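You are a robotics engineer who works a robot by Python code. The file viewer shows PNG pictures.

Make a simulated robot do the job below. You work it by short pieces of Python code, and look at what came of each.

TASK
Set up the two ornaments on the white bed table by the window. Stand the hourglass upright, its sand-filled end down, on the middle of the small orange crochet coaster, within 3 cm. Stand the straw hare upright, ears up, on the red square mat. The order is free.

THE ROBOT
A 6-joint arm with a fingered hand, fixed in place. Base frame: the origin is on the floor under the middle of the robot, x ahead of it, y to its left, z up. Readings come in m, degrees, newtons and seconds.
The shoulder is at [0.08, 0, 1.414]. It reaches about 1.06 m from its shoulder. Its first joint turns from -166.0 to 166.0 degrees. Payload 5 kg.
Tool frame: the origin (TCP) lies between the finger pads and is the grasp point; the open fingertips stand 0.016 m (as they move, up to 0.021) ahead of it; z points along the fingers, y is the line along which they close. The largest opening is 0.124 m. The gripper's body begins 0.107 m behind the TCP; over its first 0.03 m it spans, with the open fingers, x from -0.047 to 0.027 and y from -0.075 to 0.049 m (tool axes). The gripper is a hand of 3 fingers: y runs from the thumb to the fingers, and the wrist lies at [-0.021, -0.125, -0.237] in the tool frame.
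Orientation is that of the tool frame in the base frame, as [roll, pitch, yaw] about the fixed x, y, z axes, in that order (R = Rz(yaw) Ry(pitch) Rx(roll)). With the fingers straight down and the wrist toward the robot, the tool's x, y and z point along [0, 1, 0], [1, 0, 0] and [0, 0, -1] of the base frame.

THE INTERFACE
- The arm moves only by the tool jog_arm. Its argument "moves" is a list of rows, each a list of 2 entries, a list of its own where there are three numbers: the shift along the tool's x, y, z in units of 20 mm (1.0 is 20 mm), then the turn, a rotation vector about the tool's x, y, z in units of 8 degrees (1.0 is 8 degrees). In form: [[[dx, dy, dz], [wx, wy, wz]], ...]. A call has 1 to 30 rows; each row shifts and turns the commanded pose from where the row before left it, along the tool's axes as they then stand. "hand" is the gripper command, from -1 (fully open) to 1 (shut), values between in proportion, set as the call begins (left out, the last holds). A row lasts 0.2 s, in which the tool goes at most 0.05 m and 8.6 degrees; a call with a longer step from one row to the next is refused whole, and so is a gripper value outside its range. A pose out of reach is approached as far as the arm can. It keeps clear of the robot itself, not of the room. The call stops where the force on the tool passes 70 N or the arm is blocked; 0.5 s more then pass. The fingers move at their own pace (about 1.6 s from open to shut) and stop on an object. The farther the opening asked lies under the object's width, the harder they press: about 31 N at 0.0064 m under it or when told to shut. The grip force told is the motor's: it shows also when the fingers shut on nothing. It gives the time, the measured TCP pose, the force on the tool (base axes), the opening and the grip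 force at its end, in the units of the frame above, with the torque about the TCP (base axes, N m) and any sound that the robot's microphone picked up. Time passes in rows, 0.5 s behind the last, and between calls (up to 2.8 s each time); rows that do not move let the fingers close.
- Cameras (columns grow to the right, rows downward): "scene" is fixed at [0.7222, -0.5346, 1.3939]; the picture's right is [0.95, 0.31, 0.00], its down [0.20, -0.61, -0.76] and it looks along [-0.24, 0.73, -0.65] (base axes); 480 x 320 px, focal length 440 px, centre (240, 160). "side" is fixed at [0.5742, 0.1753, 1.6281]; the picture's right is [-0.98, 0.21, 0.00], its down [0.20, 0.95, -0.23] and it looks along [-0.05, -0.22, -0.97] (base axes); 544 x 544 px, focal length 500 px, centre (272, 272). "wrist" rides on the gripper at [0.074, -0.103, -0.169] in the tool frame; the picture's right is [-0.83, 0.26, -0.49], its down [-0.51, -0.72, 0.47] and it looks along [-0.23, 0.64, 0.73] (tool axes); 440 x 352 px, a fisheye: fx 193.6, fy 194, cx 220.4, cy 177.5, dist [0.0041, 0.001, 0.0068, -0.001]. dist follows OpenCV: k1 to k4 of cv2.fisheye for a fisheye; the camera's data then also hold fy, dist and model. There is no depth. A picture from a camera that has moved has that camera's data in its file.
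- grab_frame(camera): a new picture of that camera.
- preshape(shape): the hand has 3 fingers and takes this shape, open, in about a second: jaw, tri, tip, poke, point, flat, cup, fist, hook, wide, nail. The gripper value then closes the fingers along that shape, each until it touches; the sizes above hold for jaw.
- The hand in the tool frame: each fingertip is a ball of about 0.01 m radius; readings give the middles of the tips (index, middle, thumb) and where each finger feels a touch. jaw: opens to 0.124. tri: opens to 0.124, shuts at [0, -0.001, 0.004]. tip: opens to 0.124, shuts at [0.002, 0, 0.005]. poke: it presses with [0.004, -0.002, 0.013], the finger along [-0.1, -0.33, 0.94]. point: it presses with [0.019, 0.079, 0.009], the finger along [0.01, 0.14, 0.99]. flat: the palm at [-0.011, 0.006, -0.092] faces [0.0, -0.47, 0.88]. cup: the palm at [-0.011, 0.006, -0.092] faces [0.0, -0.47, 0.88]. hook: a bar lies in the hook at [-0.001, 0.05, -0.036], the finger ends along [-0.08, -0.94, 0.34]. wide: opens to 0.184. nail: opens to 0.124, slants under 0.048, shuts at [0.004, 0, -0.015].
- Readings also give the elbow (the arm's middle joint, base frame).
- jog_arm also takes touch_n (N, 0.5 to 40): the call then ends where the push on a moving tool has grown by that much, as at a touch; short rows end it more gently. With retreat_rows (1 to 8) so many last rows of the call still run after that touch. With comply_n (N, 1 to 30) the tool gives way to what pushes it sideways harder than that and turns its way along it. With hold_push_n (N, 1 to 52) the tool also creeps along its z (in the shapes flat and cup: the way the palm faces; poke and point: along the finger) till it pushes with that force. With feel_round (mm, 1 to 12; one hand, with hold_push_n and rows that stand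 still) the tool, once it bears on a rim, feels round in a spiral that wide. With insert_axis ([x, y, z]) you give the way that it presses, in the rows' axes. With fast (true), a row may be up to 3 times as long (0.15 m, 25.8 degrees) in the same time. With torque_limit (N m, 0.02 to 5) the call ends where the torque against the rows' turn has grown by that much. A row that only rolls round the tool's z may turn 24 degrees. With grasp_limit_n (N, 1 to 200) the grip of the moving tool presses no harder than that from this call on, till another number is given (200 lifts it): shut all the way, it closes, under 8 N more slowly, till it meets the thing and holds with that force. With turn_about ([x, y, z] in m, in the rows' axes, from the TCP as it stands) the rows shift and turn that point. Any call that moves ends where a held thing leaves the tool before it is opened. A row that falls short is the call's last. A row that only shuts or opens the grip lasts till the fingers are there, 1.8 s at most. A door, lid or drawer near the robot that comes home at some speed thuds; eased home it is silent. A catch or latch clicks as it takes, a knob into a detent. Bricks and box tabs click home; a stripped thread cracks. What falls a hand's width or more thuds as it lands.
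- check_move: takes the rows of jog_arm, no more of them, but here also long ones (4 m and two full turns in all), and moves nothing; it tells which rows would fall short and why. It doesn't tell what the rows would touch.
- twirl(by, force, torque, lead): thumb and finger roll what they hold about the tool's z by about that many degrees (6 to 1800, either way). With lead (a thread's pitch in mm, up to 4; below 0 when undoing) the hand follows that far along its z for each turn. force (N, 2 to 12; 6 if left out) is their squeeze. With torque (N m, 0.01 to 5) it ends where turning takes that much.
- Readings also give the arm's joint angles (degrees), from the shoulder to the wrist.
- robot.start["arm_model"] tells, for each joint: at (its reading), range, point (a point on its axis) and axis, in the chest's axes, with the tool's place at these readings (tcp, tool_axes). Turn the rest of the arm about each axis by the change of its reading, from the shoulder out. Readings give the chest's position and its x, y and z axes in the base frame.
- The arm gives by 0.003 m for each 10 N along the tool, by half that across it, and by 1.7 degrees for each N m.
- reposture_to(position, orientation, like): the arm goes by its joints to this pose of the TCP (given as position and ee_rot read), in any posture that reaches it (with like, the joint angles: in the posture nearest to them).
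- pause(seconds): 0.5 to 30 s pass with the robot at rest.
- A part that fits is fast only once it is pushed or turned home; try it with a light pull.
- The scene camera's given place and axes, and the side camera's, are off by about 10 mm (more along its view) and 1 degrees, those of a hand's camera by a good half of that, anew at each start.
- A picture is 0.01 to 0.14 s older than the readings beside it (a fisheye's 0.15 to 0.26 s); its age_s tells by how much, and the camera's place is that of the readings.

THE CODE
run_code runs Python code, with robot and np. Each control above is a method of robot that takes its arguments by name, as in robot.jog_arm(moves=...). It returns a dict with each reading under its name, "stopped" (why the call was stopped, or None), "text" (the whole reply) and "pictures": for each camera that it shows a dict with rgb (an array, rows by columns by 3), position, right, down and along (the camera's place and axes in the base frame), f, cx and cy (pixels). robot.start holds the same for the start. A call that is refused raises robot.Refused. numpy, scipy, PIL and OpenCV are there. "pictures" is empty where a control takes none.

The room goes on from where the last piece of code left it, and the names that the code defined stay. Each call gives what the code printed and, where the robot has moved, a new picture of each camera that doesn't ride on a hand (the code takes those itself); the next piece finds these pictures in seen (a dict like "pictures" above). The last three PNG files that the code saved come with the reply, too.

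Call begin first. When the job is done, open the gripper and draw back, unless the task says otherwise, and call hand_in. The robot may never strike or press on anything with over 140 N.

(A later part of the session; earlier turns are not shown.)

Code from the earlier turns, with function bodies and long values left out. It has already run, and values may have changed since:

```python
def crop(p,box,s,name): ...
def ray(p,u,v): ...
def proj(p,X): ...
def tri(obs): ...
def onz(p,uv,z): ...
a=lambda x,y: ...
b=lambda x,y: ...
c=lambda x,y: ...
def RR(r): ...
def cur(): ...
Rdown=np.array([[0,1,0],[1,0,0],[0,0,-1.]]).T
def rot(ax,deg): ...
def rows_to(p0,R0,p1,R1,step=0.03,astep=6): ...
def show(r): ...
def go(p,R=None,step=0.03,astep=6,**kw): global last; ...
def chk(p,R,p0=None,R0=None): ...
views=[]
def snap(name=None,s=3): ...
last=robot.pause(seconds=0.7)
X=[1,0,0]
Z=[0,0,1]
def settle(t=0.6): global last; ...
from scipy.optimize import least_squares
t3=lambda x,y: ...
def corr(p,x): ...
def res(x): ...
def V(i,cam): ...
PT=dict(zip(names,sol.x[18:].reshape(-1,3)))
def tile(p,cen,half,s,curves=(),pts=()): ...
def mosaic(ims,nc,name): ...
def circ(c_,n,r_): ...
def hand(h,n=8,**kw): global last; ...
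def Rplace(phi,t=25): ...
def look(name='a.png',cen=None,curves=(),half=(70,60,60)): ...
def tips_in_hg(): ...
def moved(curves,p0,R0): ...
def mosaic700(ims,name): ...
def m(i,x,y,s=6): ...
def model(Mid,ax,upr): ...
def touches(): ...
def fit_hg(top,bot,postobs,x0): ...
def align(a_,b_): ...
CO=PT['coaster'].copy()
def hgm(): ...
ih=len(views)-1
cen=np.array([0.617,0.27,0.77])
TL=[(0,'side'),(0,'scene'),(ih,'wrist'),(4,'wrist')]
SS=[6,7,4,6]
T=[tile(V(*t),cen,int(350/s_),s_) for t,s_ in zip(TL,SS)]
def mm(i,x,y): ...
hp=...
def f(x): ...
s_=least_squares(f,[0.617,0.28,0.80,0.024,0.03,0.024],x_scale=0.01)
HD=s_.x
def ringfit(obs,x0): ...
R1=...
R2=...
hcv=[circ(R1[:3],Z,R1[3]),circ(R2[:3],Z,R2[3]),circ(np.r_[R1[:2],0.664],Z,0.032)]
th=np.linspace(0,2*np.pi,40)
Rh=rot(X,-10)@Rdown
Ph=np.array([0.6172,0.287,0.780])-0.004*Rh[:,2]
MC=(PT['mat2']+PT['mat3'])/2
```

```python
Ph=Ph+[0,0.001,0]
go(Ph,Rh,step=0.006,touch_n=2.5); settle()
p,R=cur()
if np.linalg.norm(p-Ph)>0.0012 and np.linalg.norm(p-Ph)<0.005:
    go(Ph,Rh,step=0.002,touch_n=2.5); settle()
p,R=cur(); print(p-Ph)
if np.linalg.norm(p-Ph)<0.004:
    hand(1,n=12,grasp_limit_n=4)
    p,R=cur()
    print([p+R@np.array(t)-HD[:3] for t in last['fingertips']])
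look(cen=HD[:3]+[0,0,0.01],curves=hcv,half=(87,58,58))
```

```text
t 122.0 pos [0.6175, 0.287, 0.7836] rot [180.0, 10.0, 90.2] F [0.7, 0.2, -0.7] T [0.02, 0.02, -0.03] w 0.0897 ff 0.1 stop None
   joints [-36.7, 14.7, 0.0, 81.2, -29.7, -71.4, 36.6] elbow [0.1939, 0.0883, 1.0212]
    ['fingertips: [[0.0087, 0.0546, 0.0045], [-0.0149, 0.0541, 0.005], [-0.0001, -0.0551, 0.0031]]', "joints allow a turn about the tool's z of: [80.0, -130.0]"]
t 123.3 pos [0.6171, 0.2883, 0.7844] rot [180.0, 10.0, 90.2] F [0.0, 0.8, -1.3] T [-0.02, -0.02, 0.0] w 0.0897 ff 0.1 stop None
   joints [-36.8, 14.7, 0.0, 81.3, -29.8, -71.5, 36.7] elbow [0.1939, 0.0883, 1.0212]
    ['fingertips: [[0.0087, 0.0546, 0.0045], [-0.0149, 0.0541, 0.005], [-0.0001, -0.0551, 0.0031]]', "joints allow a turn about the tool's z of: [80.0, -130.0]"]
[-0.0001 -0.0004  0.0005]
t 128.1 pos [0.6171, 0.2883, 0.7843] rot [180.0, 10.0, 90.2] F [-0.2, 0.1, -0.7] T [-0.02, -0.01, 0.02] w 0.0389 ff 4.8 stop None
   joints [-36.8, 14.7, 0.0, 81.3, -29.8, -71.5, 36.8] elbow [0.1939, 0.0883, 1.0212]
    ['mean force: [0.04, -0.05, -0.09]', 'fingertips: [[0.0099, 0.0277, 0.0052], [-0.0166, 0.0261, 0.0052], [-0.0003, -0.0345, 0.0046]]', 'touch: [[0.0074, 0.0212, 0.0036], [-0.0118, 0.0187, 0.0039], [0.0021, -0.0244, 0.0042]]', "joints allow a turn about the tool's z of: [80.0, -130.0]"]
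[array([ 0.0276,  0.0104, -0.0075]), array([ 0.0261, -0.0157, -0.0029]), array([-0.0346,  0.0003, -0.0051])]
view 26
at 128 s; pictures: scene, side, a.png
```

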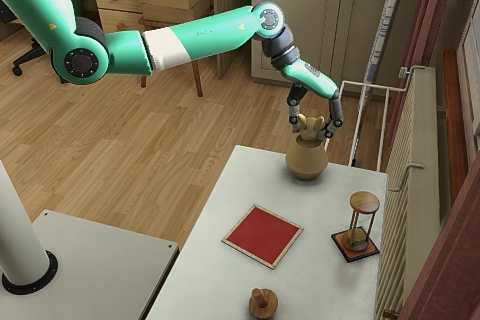

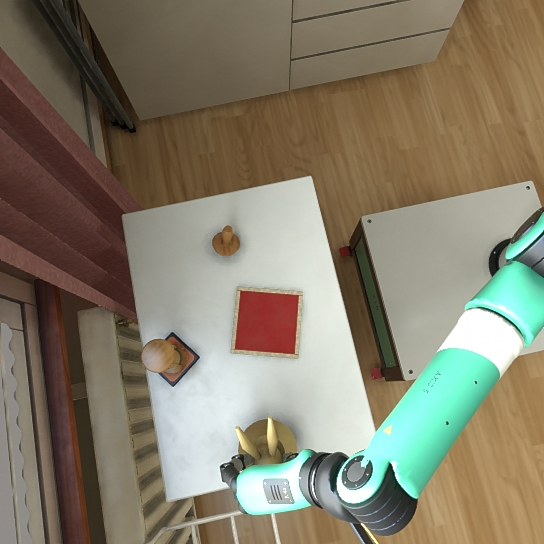

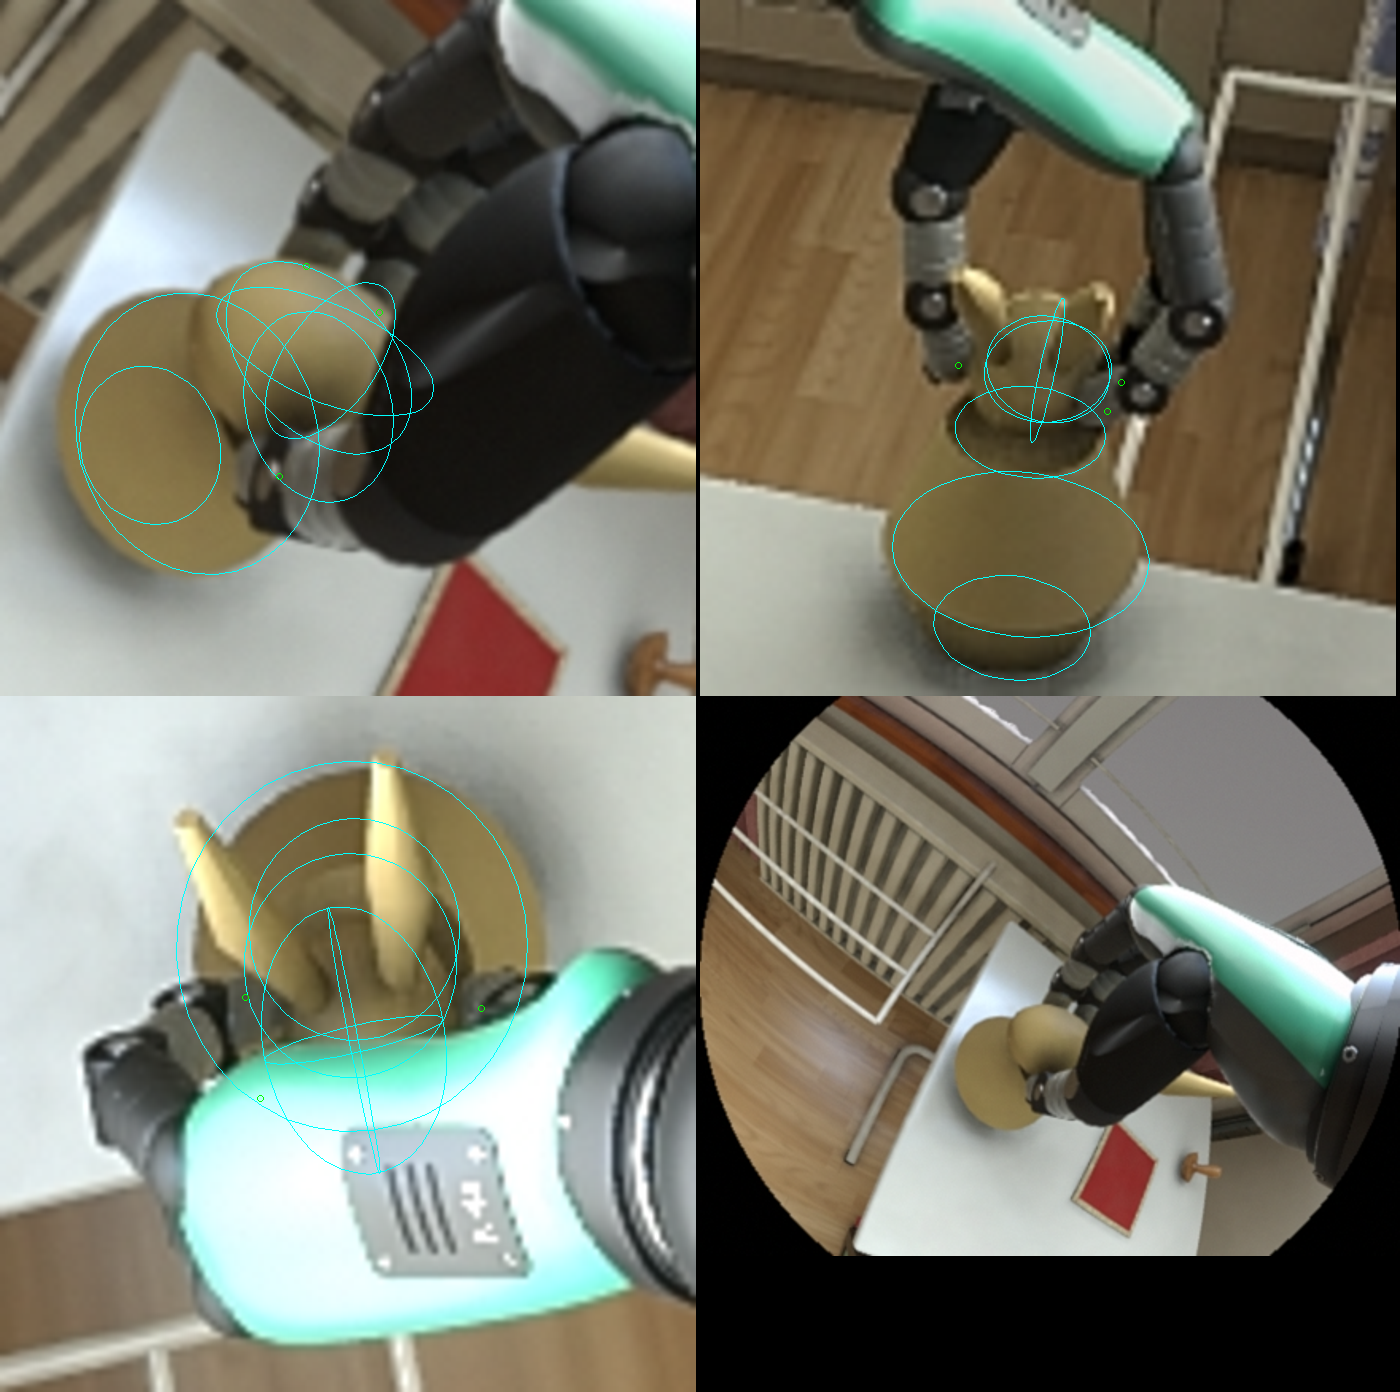

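```python
hand(1,n=6,grasp_limit_n=10)
p,R=cur(); Pgrip,Rgrip=p,R
go(p+[0,-0.003,0.015],R,step=0.002); settle(1.5); show(last)
look(cen=HD[:3]+[0,0,0.0],curves=moved(hcv,Pgrip,Rgrip),half=(87,58,58))
```

```text
t 129.4 pos [0.6171, 0.2883, 0.7843] rot [180.0, 10.0, 90.2] F [-0.6, -0.4, -0.7] T [0.0, -0.02, 0.0] w 0.0368 ff 9.9 stop None
   joints [-36.8, 14.7, 0.0, 81.3, -29.8, -71.5, 36.7] elbow [0.1939, 0.0883, 1.0212]
    ['mean force: [-0.06, 0.14, -0.02]', 'fingertips: [[0.0095, 0.027, 0.0048], [-0.0151, 0.0247, 0.0051], [-0.0014, -0.0346, 0.0035]]', 'touch: [[0.0064, 0.0212, 0.0048], [-0.0113, 0.0182, 0.004], [0.0017, -0.026, 0.0033]]', "joints allow a turn about the tool's z of: [80.0, -130.0]"]
t 131.3 pos [0.6178, 0.2862, 0.7985] rot [180.0, 10.0, 90.2] F [-0.3, -0.3, -1.0] T [0.03, -0.03, -0.01] w 0.0366 ff 10.3 stop None
   joints [-36.5, 14.7, 0.0, 83.7, -29.3, -73.3, 35.3] elbow [0.1937, 0.0831, 1.0227]
    ['fingertips: [[0.0095, 0.027, 0.0048], [-0.0151, 0.0247, 0.0051], [-0.0014, -0.0346, 0.0035]]', 'touch: [[0.0069, 0.0196, 0.0045], [-0.0124, 0.0174, 0.0041], [0.0001, -0.0261, 0.0039]]', "joints allow a turn about the tool's z of: [80.0, -130.0]"]
t 132.8 pos [0.6177, 0.2862, 0.7983] rot [180.0, 10.0, 90.2] F [0.8, 0.1, -1.3] T [-0.03, 0.02, 0.0] w 0.0366 ff 9.4 stop None
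   joints [-36.5, 14.7, 0.0, 83.6, -29.3, -73.3, 35.3] elbow [0.1937, 0.0831, 1.0227]
    ['mean force: [0.14, 0.14, -0.18]', 'fingertips: [[0.0095, 0.027, 0.0048], [-0.0151, 0.0247, 0.0051], [-0.0014, -0.0346, 0.0035]]', 'touch: [[0.0069, 0.0201, 0.0037], [-0.0123, 0.0177, 0.0035], [0.001, -0.0255, 0.0046]]']
view 27
at 133 s; pictures: scene, side, a.png
```

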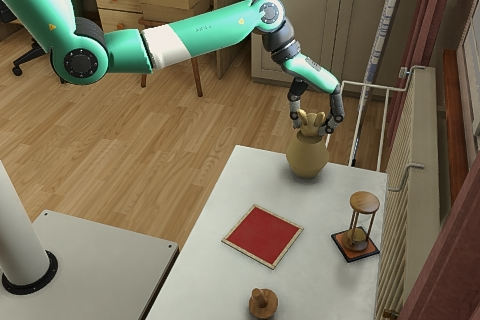

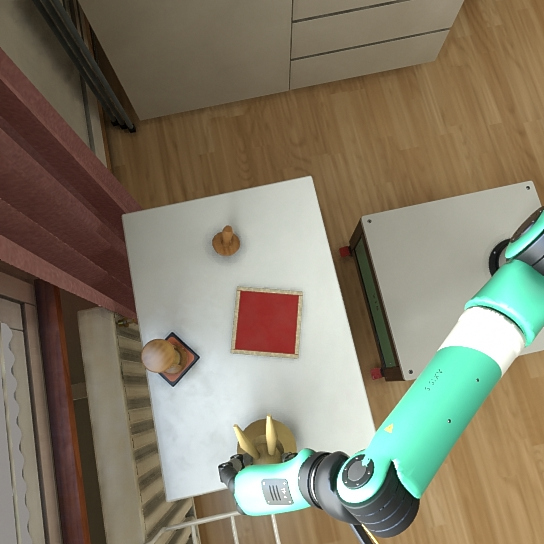

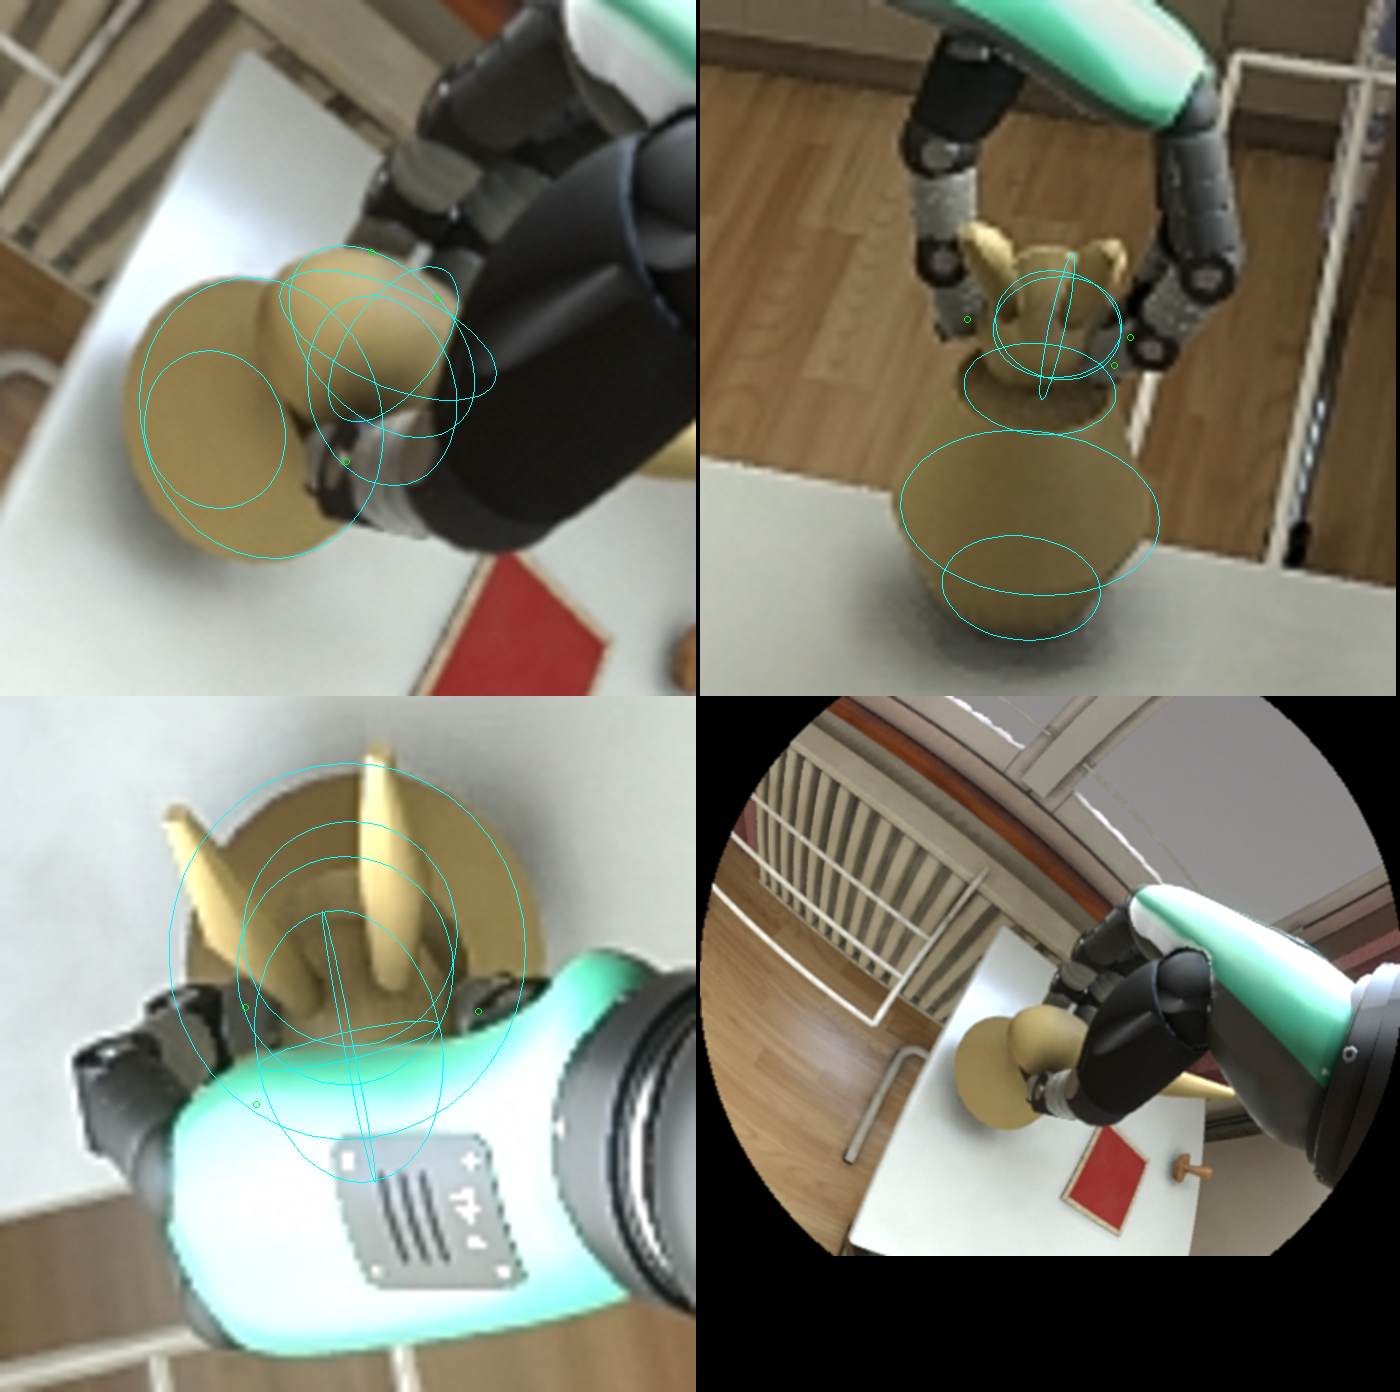

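```python
Pm=np.array([MC[0]+0.0056,MC[1]+0.0138,0.788])
print(chk(Pm,Rh,Pm+[0,0,0.022],Rh))
p,R=cur()
go([p[0],p[1]-0.01,0.812],Rh,step=0.004)
if not last['stopped']: go(Pm+[0,0,0.022],Rh,step=0.009)
settle(1); show(last)
hcv2=[[x+np.array([-0.0045,0.003,0]) for x in c_] for c_ in hcv[:3]]
look(cen=Pm+[0,0,-0.04],curves=moved(hcv2,Pgrip,Rgrip),half=(87,58,58))
```

```text
every row is in reach
fingertips at the last pose, as now bent (base frame): [[0.597, 0.072, 0.782], [0.595, 0.049, 0.786], [0.536, 0.063, 0.785]]
t 134.2 pos [0.6181, 0.276, 0.812] rot [179.9, 9.9, 89.7] F [0.1, -0.3, 0.4] T [0.02, -0.02, 0.0] w 0.0366 ff 10.4 stop None
   joints [-35.6, 13.9, 0.0, 86.7, -28.8, -75.1, 33.8] elbow [0.1915, 0.0834, 1.0209]
    ['fingertips: [[0.0095, 0.027, 0.0048], [-0.0151, 0.0247, 0.0051], [-0.0014, -0.0346, 0.0035]]', 'touch: [[0.0069, 0.0202, 0.0039], [-0.0124, 0.0179, 0.0041], [0.001, -0.0267, 0.0038]]', "joints allow a turn about the tool's z of: [90.0, -140.0]"]
t 139.5 pos [0.5689, 0.0658, 0.8093] rot [179.7, 9.8, 90.1] F [-0.3, -0.2, -1.1] T [0.01, -0.03, 0.01] w 0.0362 ff 10.2 stop None
   joints [-13.3, -4.4, 0.0, 108.3, -17.0, -69.4, 11.0] elbow [0.0866, 0.0029, 0.9967]
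    ['fingertips: [[0.008, 0.027, 0.0047], [-0.0151, 0.0247, 0.0051], [0.0001, -0.0348, 0.0043]]', 'touch: [[0.0072, 0.0197, 0.004], [-0.0124, 0.0178, 0.0039], [0.001, -0.0253, 0.0039]]', "joints allow a turn about the tool's z of: [90.0, -120.0]"]
t 140.5 pos [0.5687, 0.0656, 0.8097] rot [179.7, 9.9, 90.0] F [-0.5, -0.4, -0.5] T [0.02, 0.02, -0.02] w 0.0362 ff 9.7 stop None
   joints [-13.3, -4.4, 0.0, 108.4, -17.0, -69.5, 11.0] elbow [0.0866, 0.0029, 0.9967]
    ['mean force: [-0.14, -0.06, -0.29]', 'fingertips: [[0.008, 0.027, 0.0047], [-0.0151, 0.0247, 0.0051], [0.0001, -0.0348, 0.0043]]', 'touch: [[0.0066, 0.0195, 0.0036], [-0.0123, 0.0178, 0.0034], [0.0009, -0.0265, 0.004]]']
view 28
at 140 s; pictures: scene, side, a.png
```

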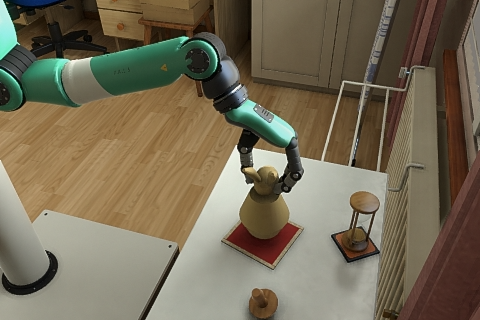

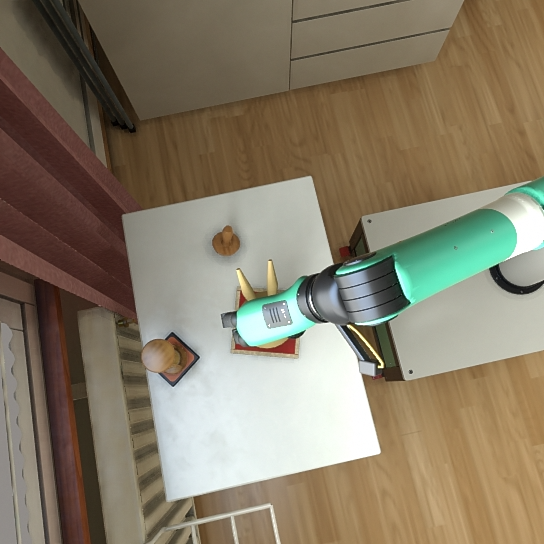

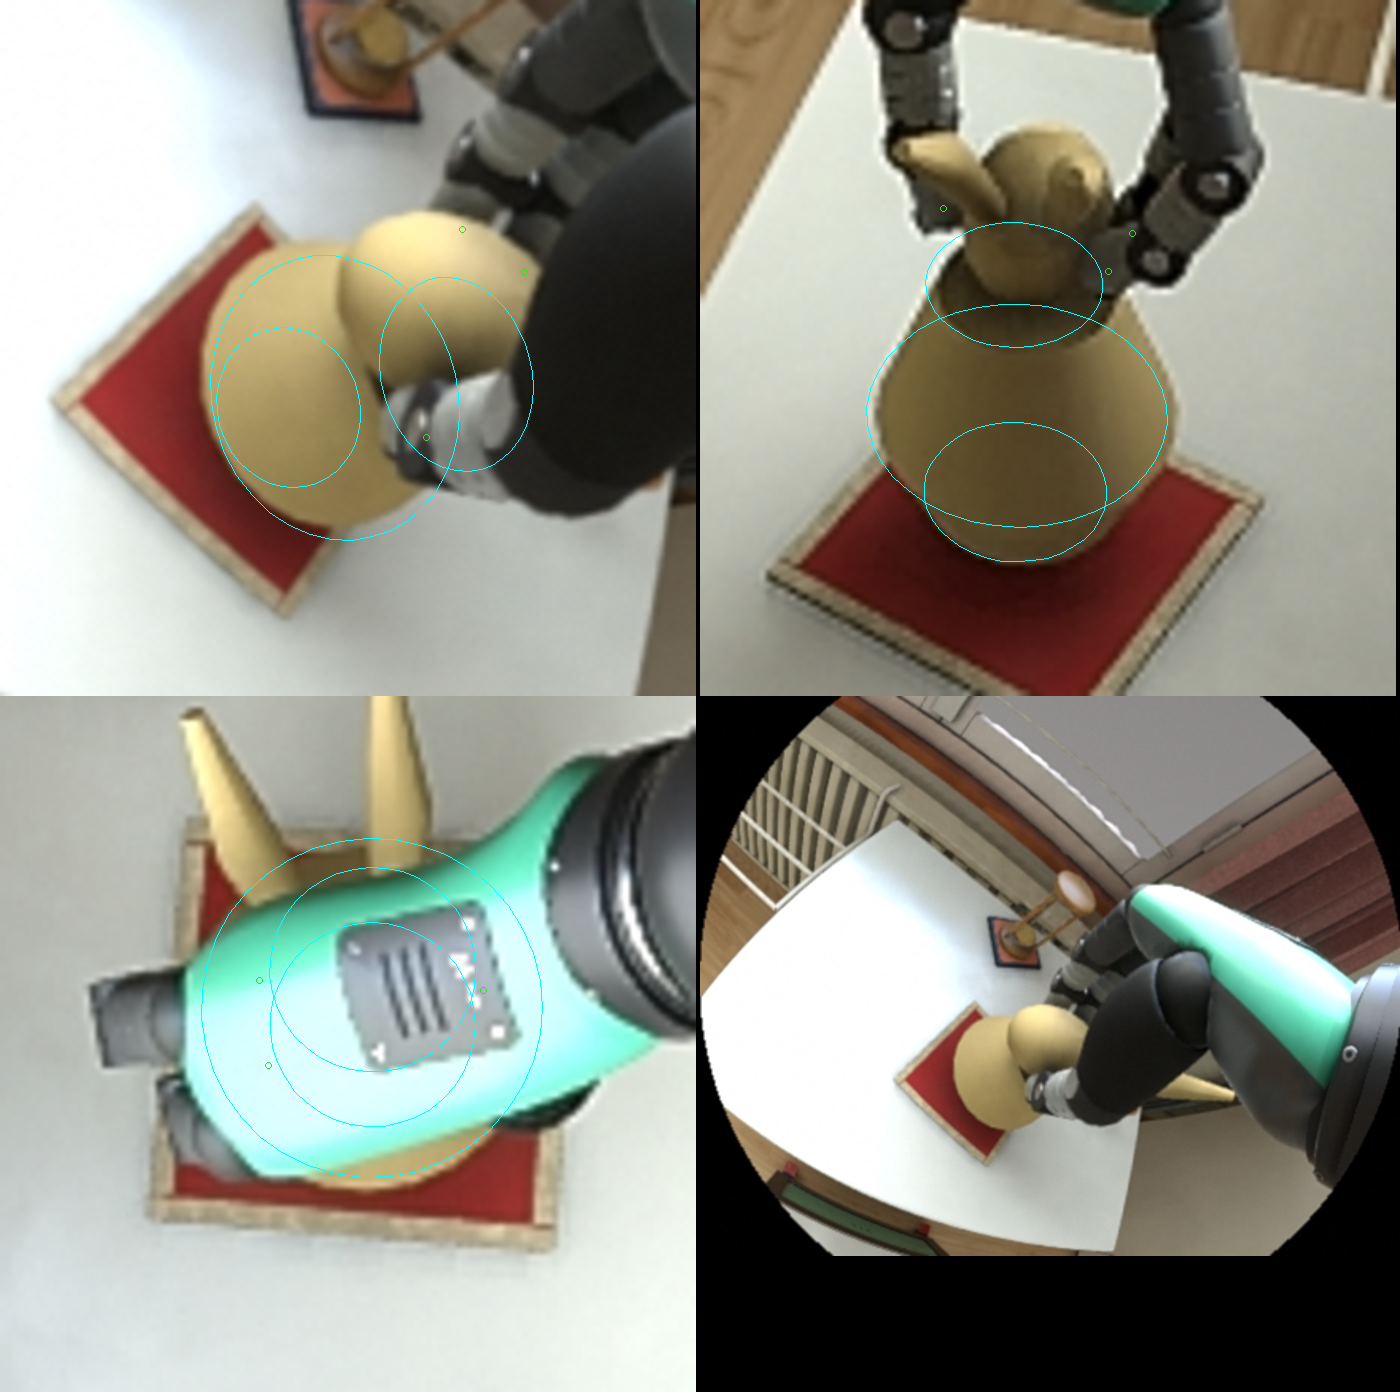

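```python
Pm[:2]=[0.569,0.0625]
go(Pm+[0,0,0.007],Rh,step=0.004,touch_n=2.5)
if not last['stopped']: go(Pm+[0,0,-0.006],Rh,step=0.001,touch_n=1.5)
settle(1.5); show(last)
```

```text
t 141.7 pos [0.5712, 0.0632, 0.7946] rot [179.8, 9.9, 90.1] F [0.2, 0.0, -0.7] T [0.0, -0.02, 0.01] w 0.0363 ff 10.1 stop None
   joints [-12.8, -4.6, 0.0, 106.4, -17.0, -67.2, 11.2] elbow [0.0868, 0.0006, 0.9953]
    ['fingertips: [[0.008, 0.027, 0.0047], [-0.0151, 0.0247, 0.0051], [-0.0005, -0.0348, 0.0044]]', 'touch: [[0.0066, 0.0205, 0.004], [-0.0122, 0.0177, 0.004], [0.0017, -0.0261, 0.0043]]', "joints allow a turn about the tool's z of: [100.0, -120.0]"]
t 144.1 pos [0.569, 0.0621, 0.788] rot [-179.7, 10.2, 89.9] F [0.5, 0.2, 0.2] T [-0.02, 0.03, 0.02] w 0.036 ff 9.7 stop stopped in row 10: the force on the tool changed by as much as was asked; the commanded pose now lies on the row's line, as far along as the tool got
   joints [-12.7, -4.6, 0.0, 105.3, -17.0, -66.6, 11.3] elbow [0.0868, 0.0006, 0.9953]
    ['fingertips: [[0.008, 0.027, 0.0047], [-0.0151, 0.0247, 0.0051], [-0.0005, -0.0348, 0.0044]]', 'touch: [[0.0065, 0.0189, 0.0046], [-0.012, 0.0178, 0.0038], [0.0009, -0.0265, 0.0043]]', "joints allow a turn about the tool's z of: [100.0, -130.0]", "stopped in row 10: the force on the tool changed by as much as was asked; the commanded pose now lies on the row's line, as far along as the tool got"]
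t 145.6 pos [0.569, 0.0621, 0.788] rot [-179.7, 10.2, 89.9] F [0.0, 0.3, 0.3] T [0.0, 0.01, 0.01] w 0.036 ff 10.4 stop None
   joints [-12.7, -4.6, 0.0, 105.3, -17.0, -66.6, 11.3] elbow [0.0868, 0.0006, 0.9953]
    ['mean force: [-0.12, 0.43, 0.59]', 'fingertips: [[0.008, 0.027, 0.0047], [-0.0151, 0.0247, 0.0051], [-0.0005, -0.0348, 0.0044]]', 'touch: [[0.0069, 0.0209, 0.0047], [-0.012, 0.0183, 0.0045], [0.0008, -0.0266, 0.0036]]']
at 146 s; pictures: scene, side
```

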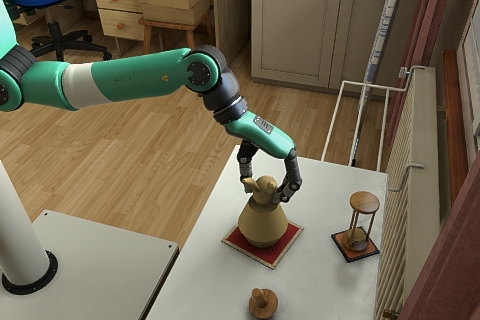

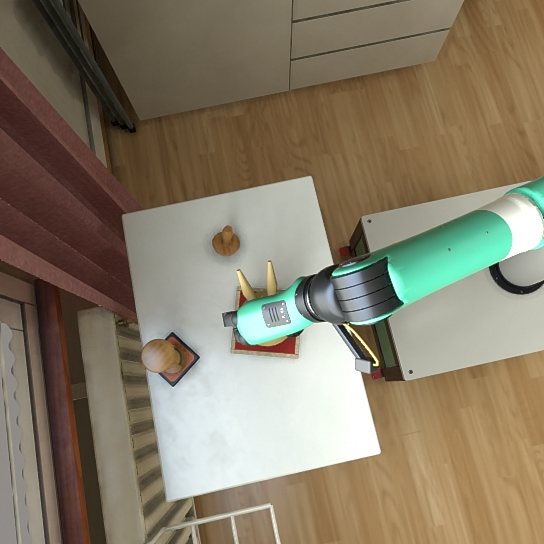

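```python
hand(1,n=3,grasp_limit_n=3)
for h in(0.3,0.1,-0.2,-0.6): hand(h,n=3)
look(cen=Pm+[0,0,-0.04],half=(87,58,58))
```

```text
t 146.4 pos [0.569, 0.062, 0.7878] rot [-179.7, 10.1, 89.9] F [-0.6, 0.3, 0.2] T [-0.03, 0.0, -0.01] w 0.0378 ff 3.4 stop None
   joints [-12.7, -4.7, 0.0, 105.3, -17.0, -66.6, 11.3] elbow [0.0868, 0.0006, 0.9953]
    ['mean force: [-0.01, 0.43, 0.24]', 'fingertips: [[0.008, 0.027, 0.0047], [-0.0157, 0.0248, 0.0048], [-0.0005, -0.0348, 0.0044]]', 'touch: [[0.0069, 0.0201, 0.0033], [-0.0127, 0.018, 0.004], [0.0007, -0.0257, 0.0035]]', "joints allow a turn about the tool's z of: [100.0, -130.0]"]
t 147.8 pos [0.5689, 0.062, 0.7877] rot [-179.7, 10.2, 89.9] F [-0.4, -0.4, 0.6] T [-0.01, 0.02, -0.01] w 0.0415 ff 0.1 stop None
   joints [-12.7, -4.6, 0.0, 105.3, -17.0, -66.6, 11.3] elbow [0.0868, 0.0006, 0.9953]
    ['mean force: [-0.01, 0.01, 0.21]', 'fingertips: [[0.0082, 0.032, 0.0055], [-0.016, 0.0311, 0.005], [-0.0001, -0.0341, 0.004]]', "joints allow a turn about the tool's z of: [100.0, -130.0]"]
t 153.5 pos [0.569, 0.062, 0.7878] rot [-179.7, 10.2, 89.9] F [0.8, 0.1, 0.1] T [0.0, -0.03, 0.02] w 0.0514 ff 0.0 stop None
   joints [-12.7, -4.6, 0.0, 105.3, -17.0, -66.6, 11.3] elbow [0.0868, 0.0006, 0.9953]
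    ['mean force: [0.09, 0.04, 0.07]', 'fingertips: [[0.0085, 0.0372, 0.0049], [-0.0163, 0.0371, 0.0047], [-0.0001, -0.0379, 0.0038]]', "joints allow a turn about the tool's z of: [100.0, -130.0]"]
t 154.7 pos [0.569, 0.062, 0.7878] rot [-179.7, 10.2, 89.9] F [-0.1, 0.5, 0.0] T [-0.05, -0.01, 0.01] w 0.0719 ff 0.0 stop None
   joints [-12.7, -4.6, 0.0, 105.3, -17.0, -66.6, 11.3] elbow [0.0868, 0.0006, 0.9953]
    ['mean force: [-0.14, 0.06, 0.08]', 'fingertips: [[0.0086, 0.0458, 0.0052], [-0.0156, 0.0466, 0.0045], [-0.0014, -0.0477, 0.0035]]', "joints allow a turn about the tool's z of: [100.0, -130.0]"]
t 155.9 pos [0.569, 0.062, 0.7878] rot [-179.7, 10.2, 89.9] F [0.3, -0.1, -1.7] T [0.02, 0.02, 0.01] w 0.0974 ff 0.1 stop None
   joints [-12.7, -4.6, 0.0, 105.3, -17.0, -66.6, 11.3] elbow [0.0868, 0.0006, 0.9953]
    ['mean force: [-0.16, 0.03, -0.02]', 'fingertips: [[0.0089, 0.0585, 0.0044], [-0.0157, 0.0595, 0.004], [-0.0004, -0.0602, 0.0031]]', "joints allow a turn about the tool's z of: [100.0, -130.0]"]
view 29
at 156 s; pictures: scene, side, a.png
```

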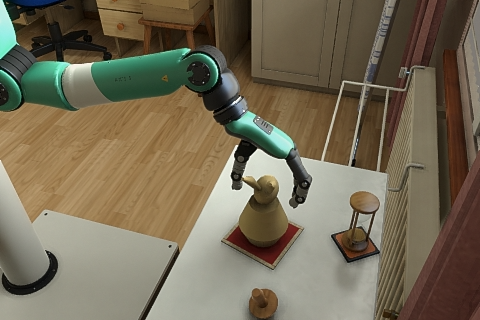

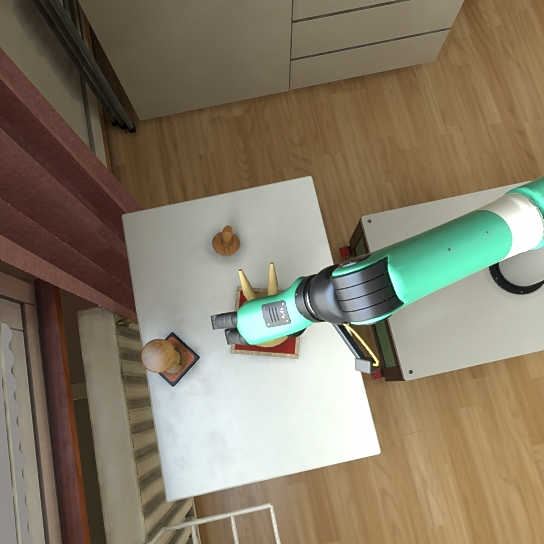

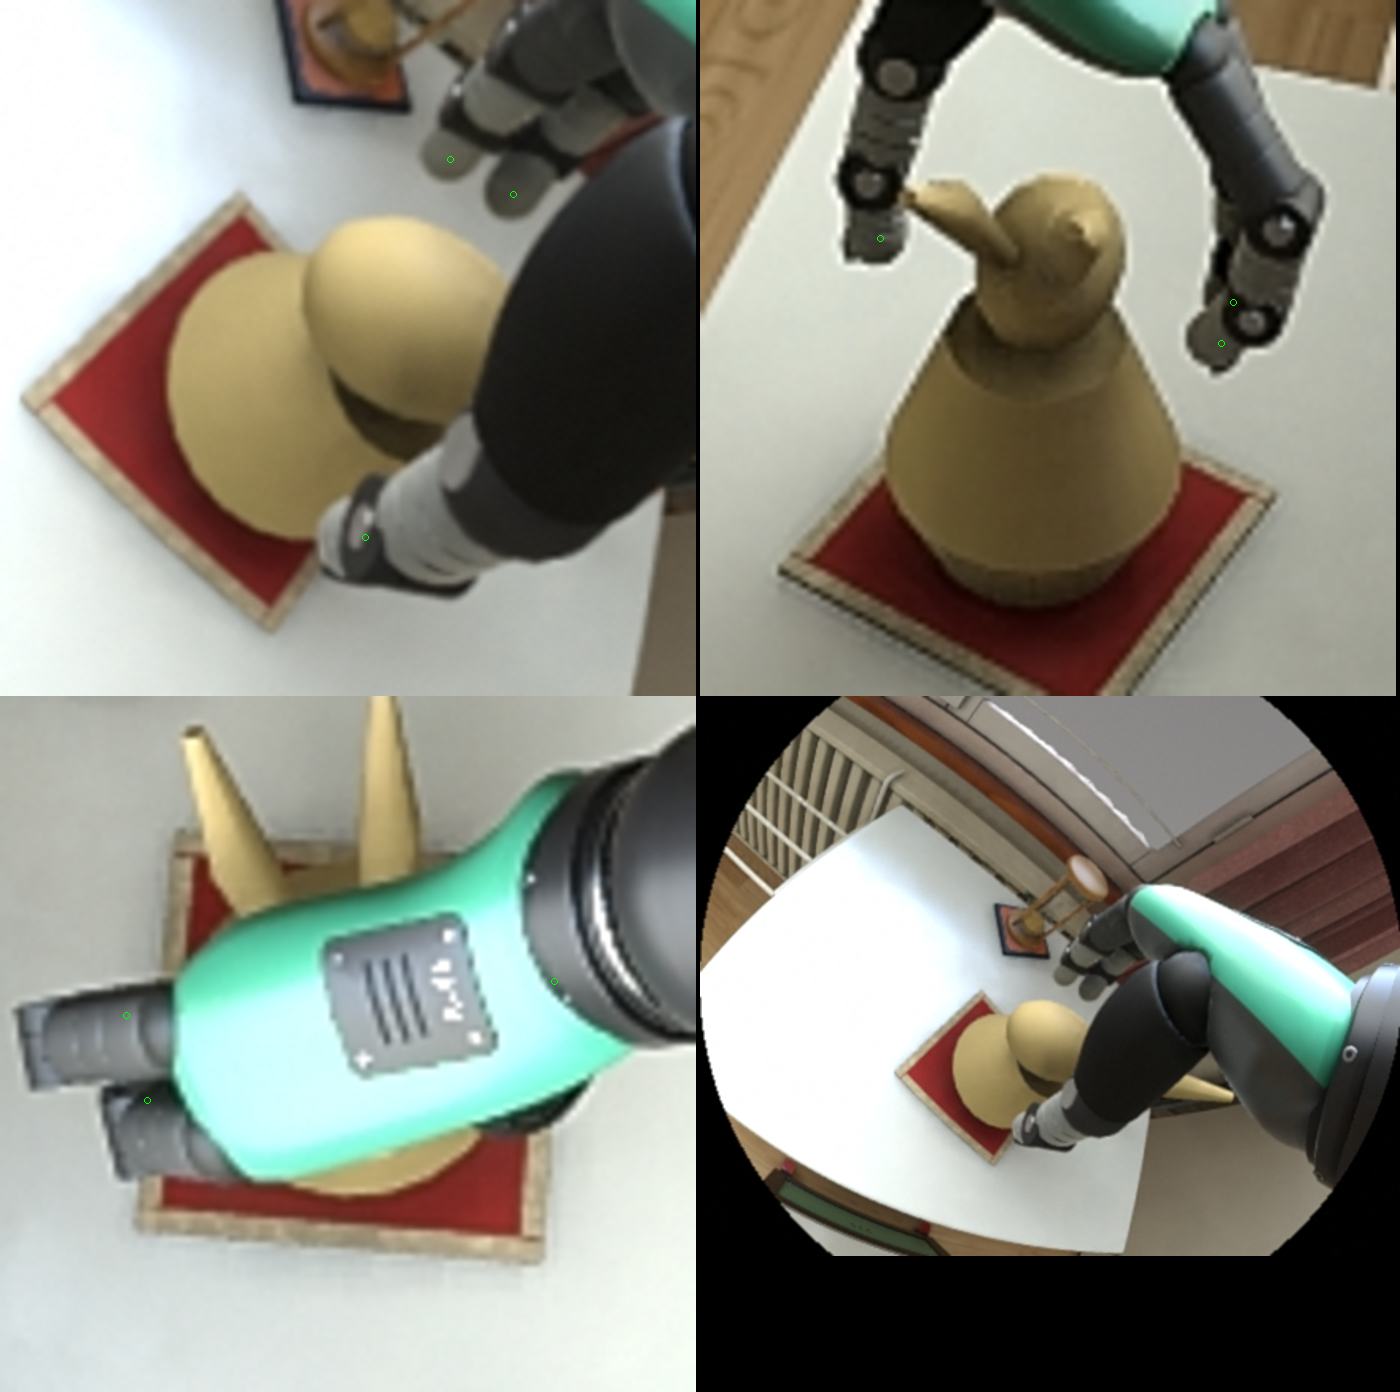

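```python
p,R=cur()
go(p-0.06*R[:,2],R,step=0.01)
go(p-0.2*R[:,2],R,step=0.02)
print(chk([0.55,-0.28,1.0],Rdown))
go([0.55,-0.28,1.0],Rdown,hand=-1); settle(3); show(last)
snap(); i=len(views)-1
hgc=model(CO+[0,0,0.0625],np.array(Z,float),np.array([1.,0,0]))[:4]
hrc=[circ(np.r_[MC[:2],R1[2]+0.004],Z,R1[3]),circ(np.r_[MC[:2],0.668],Z,0.032)]
pts=[PT['mat1'],PT['mat2'],PT['mat3'],PT['pegtop']]
mosaic([tile(V(i,'side'),[0.66,0.03,0.70],110,4,hgc+hrc,pts)[0],tile(V(4,'scene') if False else V(i,'scene'),[0.66,0.03,0.72],110,4,hgc+hrc,pts)[0]],2,'a.png')
```

```text
t 157.7 pos [0.5698, 0.0711, 0.848] rot [-179.7, 10.1, 89.9] F [-0.1, 0.0, -0.5] T [-0.02, 0.03, 0.02] w 0.0974 ff 0.1 stop None
   joints [-14.2, -3.0, 0.0, 113.0, -17.0, -75.9, 9.8] elbow [0.0968, 0.0035, 0.9967]
    ['fingertips: [[0.0089, 0.0585, 0.0044], [-0.0157, 0.0595, 0.004], [-0.0004, -0.0602, 0.0031]]', "joints allow a turn about the tool's z of: [80.0, -110.0]"]
t 159.5 pos [0.568, 0.1003, 0.9829] rot [-179.7, 10.1, 90.0] F [-0.1, -0.4, -0.7] T [-0.02, -0.04, 0.03] w 0.0974 ff 0.1 stop None
   joints [-18.4, 6.2, 0.0, 125.7, -19.0, -97.8, 6.5] elbow [0.1619, 0.0254, 1.0055]
    ['fingertips: [[0.0089, 0.0585, 0.0044], [-0.0157, 0.0595, 0.004], [-0.0004, -0.0602, 0.0031]]', "joints allow a turn about the tool's z of: [50.0, -70.0]"]
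every row is in reach
fingertips at the last pose, as now bent (base frame): [[0.61, -0.272, 0.997], [0.61, -0.297, 0.999], [0.491, -0.281, 0.999]]
t 162.5 pos [0.552, -0.2796, 1.0025] rot [179.7, 0.1, 89.8] F [0.1, -0.8, -0.5] T [0.01, 0.0, 0.03] w 0.1169 ff 0.0 stop None
   joints [41.0, 16.4, 0.0, 114.7, 23.7, -100.3, -30.1] elbow [0.1984, -0.1034, 1.0296]
    ['fingertips: [[0.0093, 0.0712, 0.0043], [-0.0158, 0.0708, 0.0059], [-0.0001, -0.0718, 0.0021]]', "joints allow a turn about the tool's z of: [90.0, -40.0]"]
t 165.8 pos [0.5519, -0.2798, 1.0021] rot [179.7, 0.2, 89.8] F [-0.6, 0.2, 0.5] T [0.0, 0.01, 0.03] w 0.1169 ff 0.1 stop None
   joints [40.9, 16.4, 0.0, 114.8, 23.5, -100.2, -30.1] elbow [0.1984, -0.1034, 1.0296]
    ['mean force: [0.07, 0.0, -0.04]', 'fingertips: [[0.0093, 0.0712, 0.0043], [-0.0158, 0.0708, 0.0059], [-0.0001, -0.0718, 0.0021]]']
view 30
at 168 s; pictures: scene, side, a.png
```

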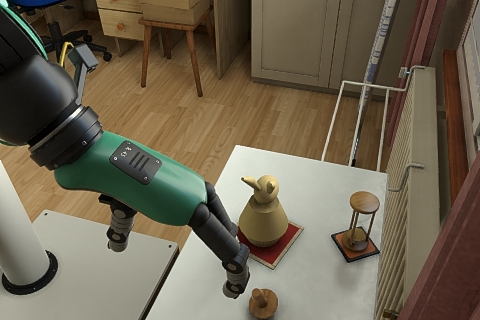

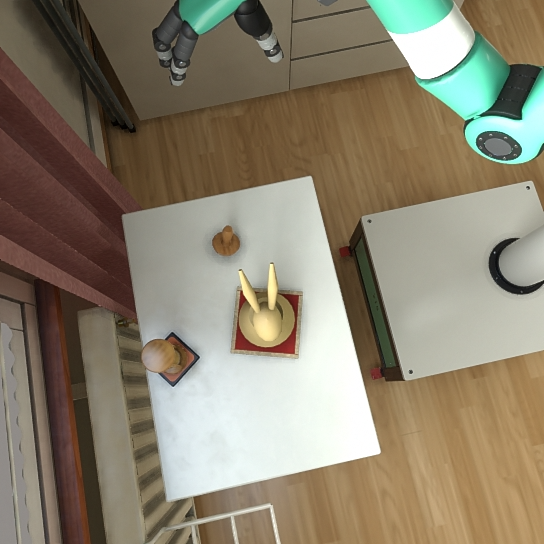

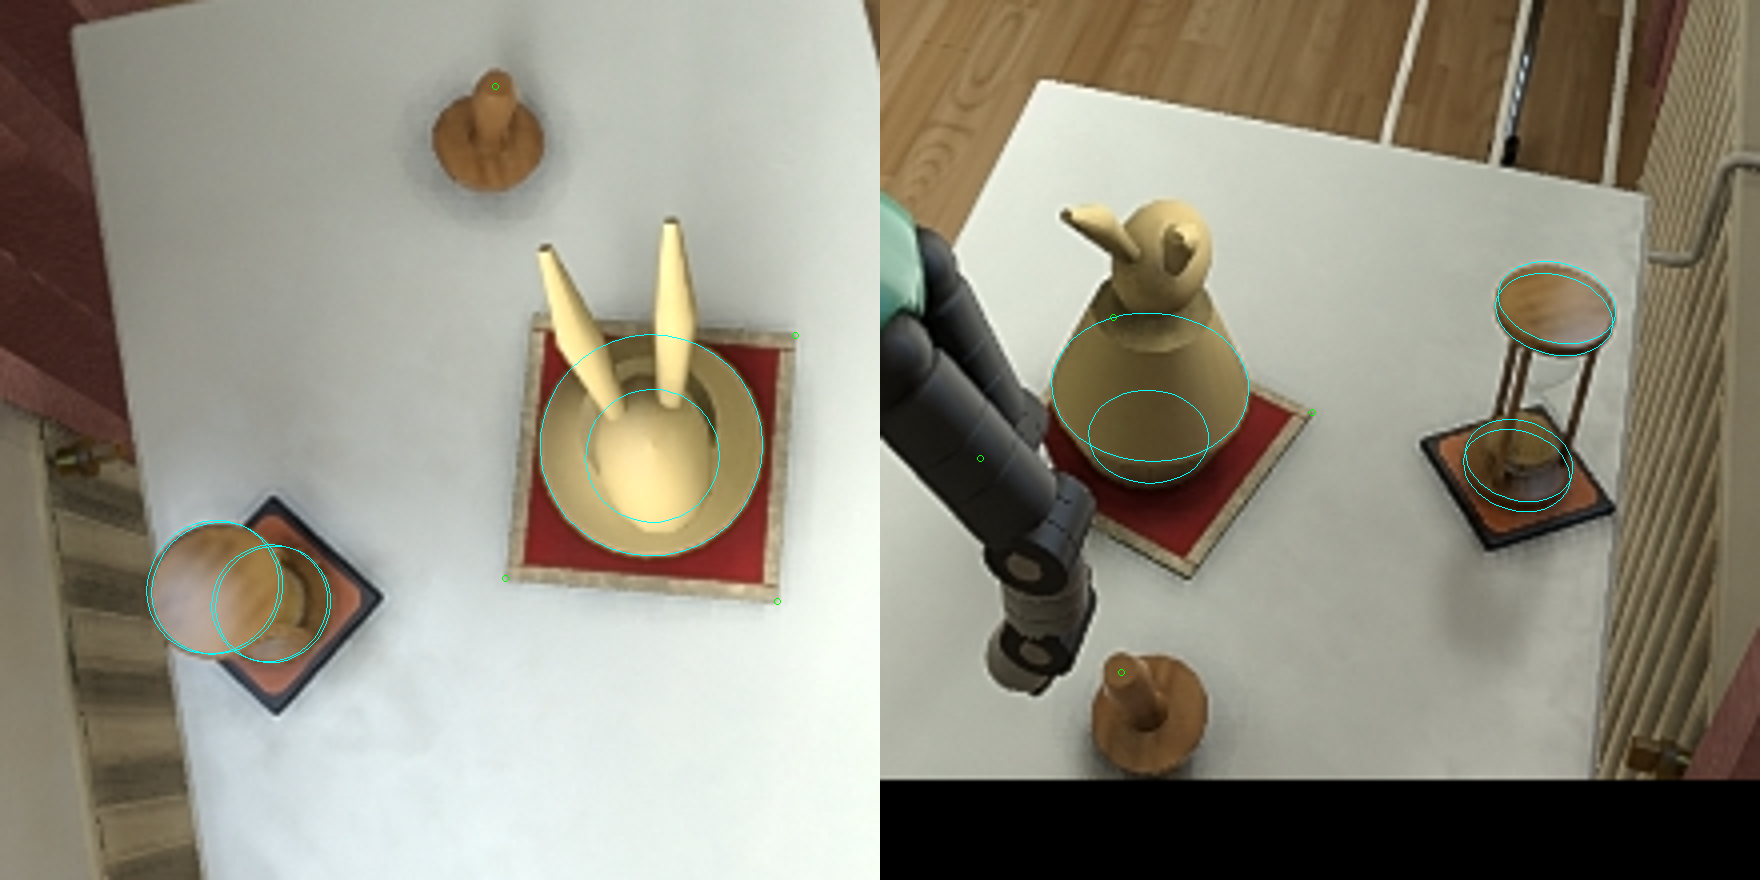

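Request:
hand_in()

```text
Handed in.
```

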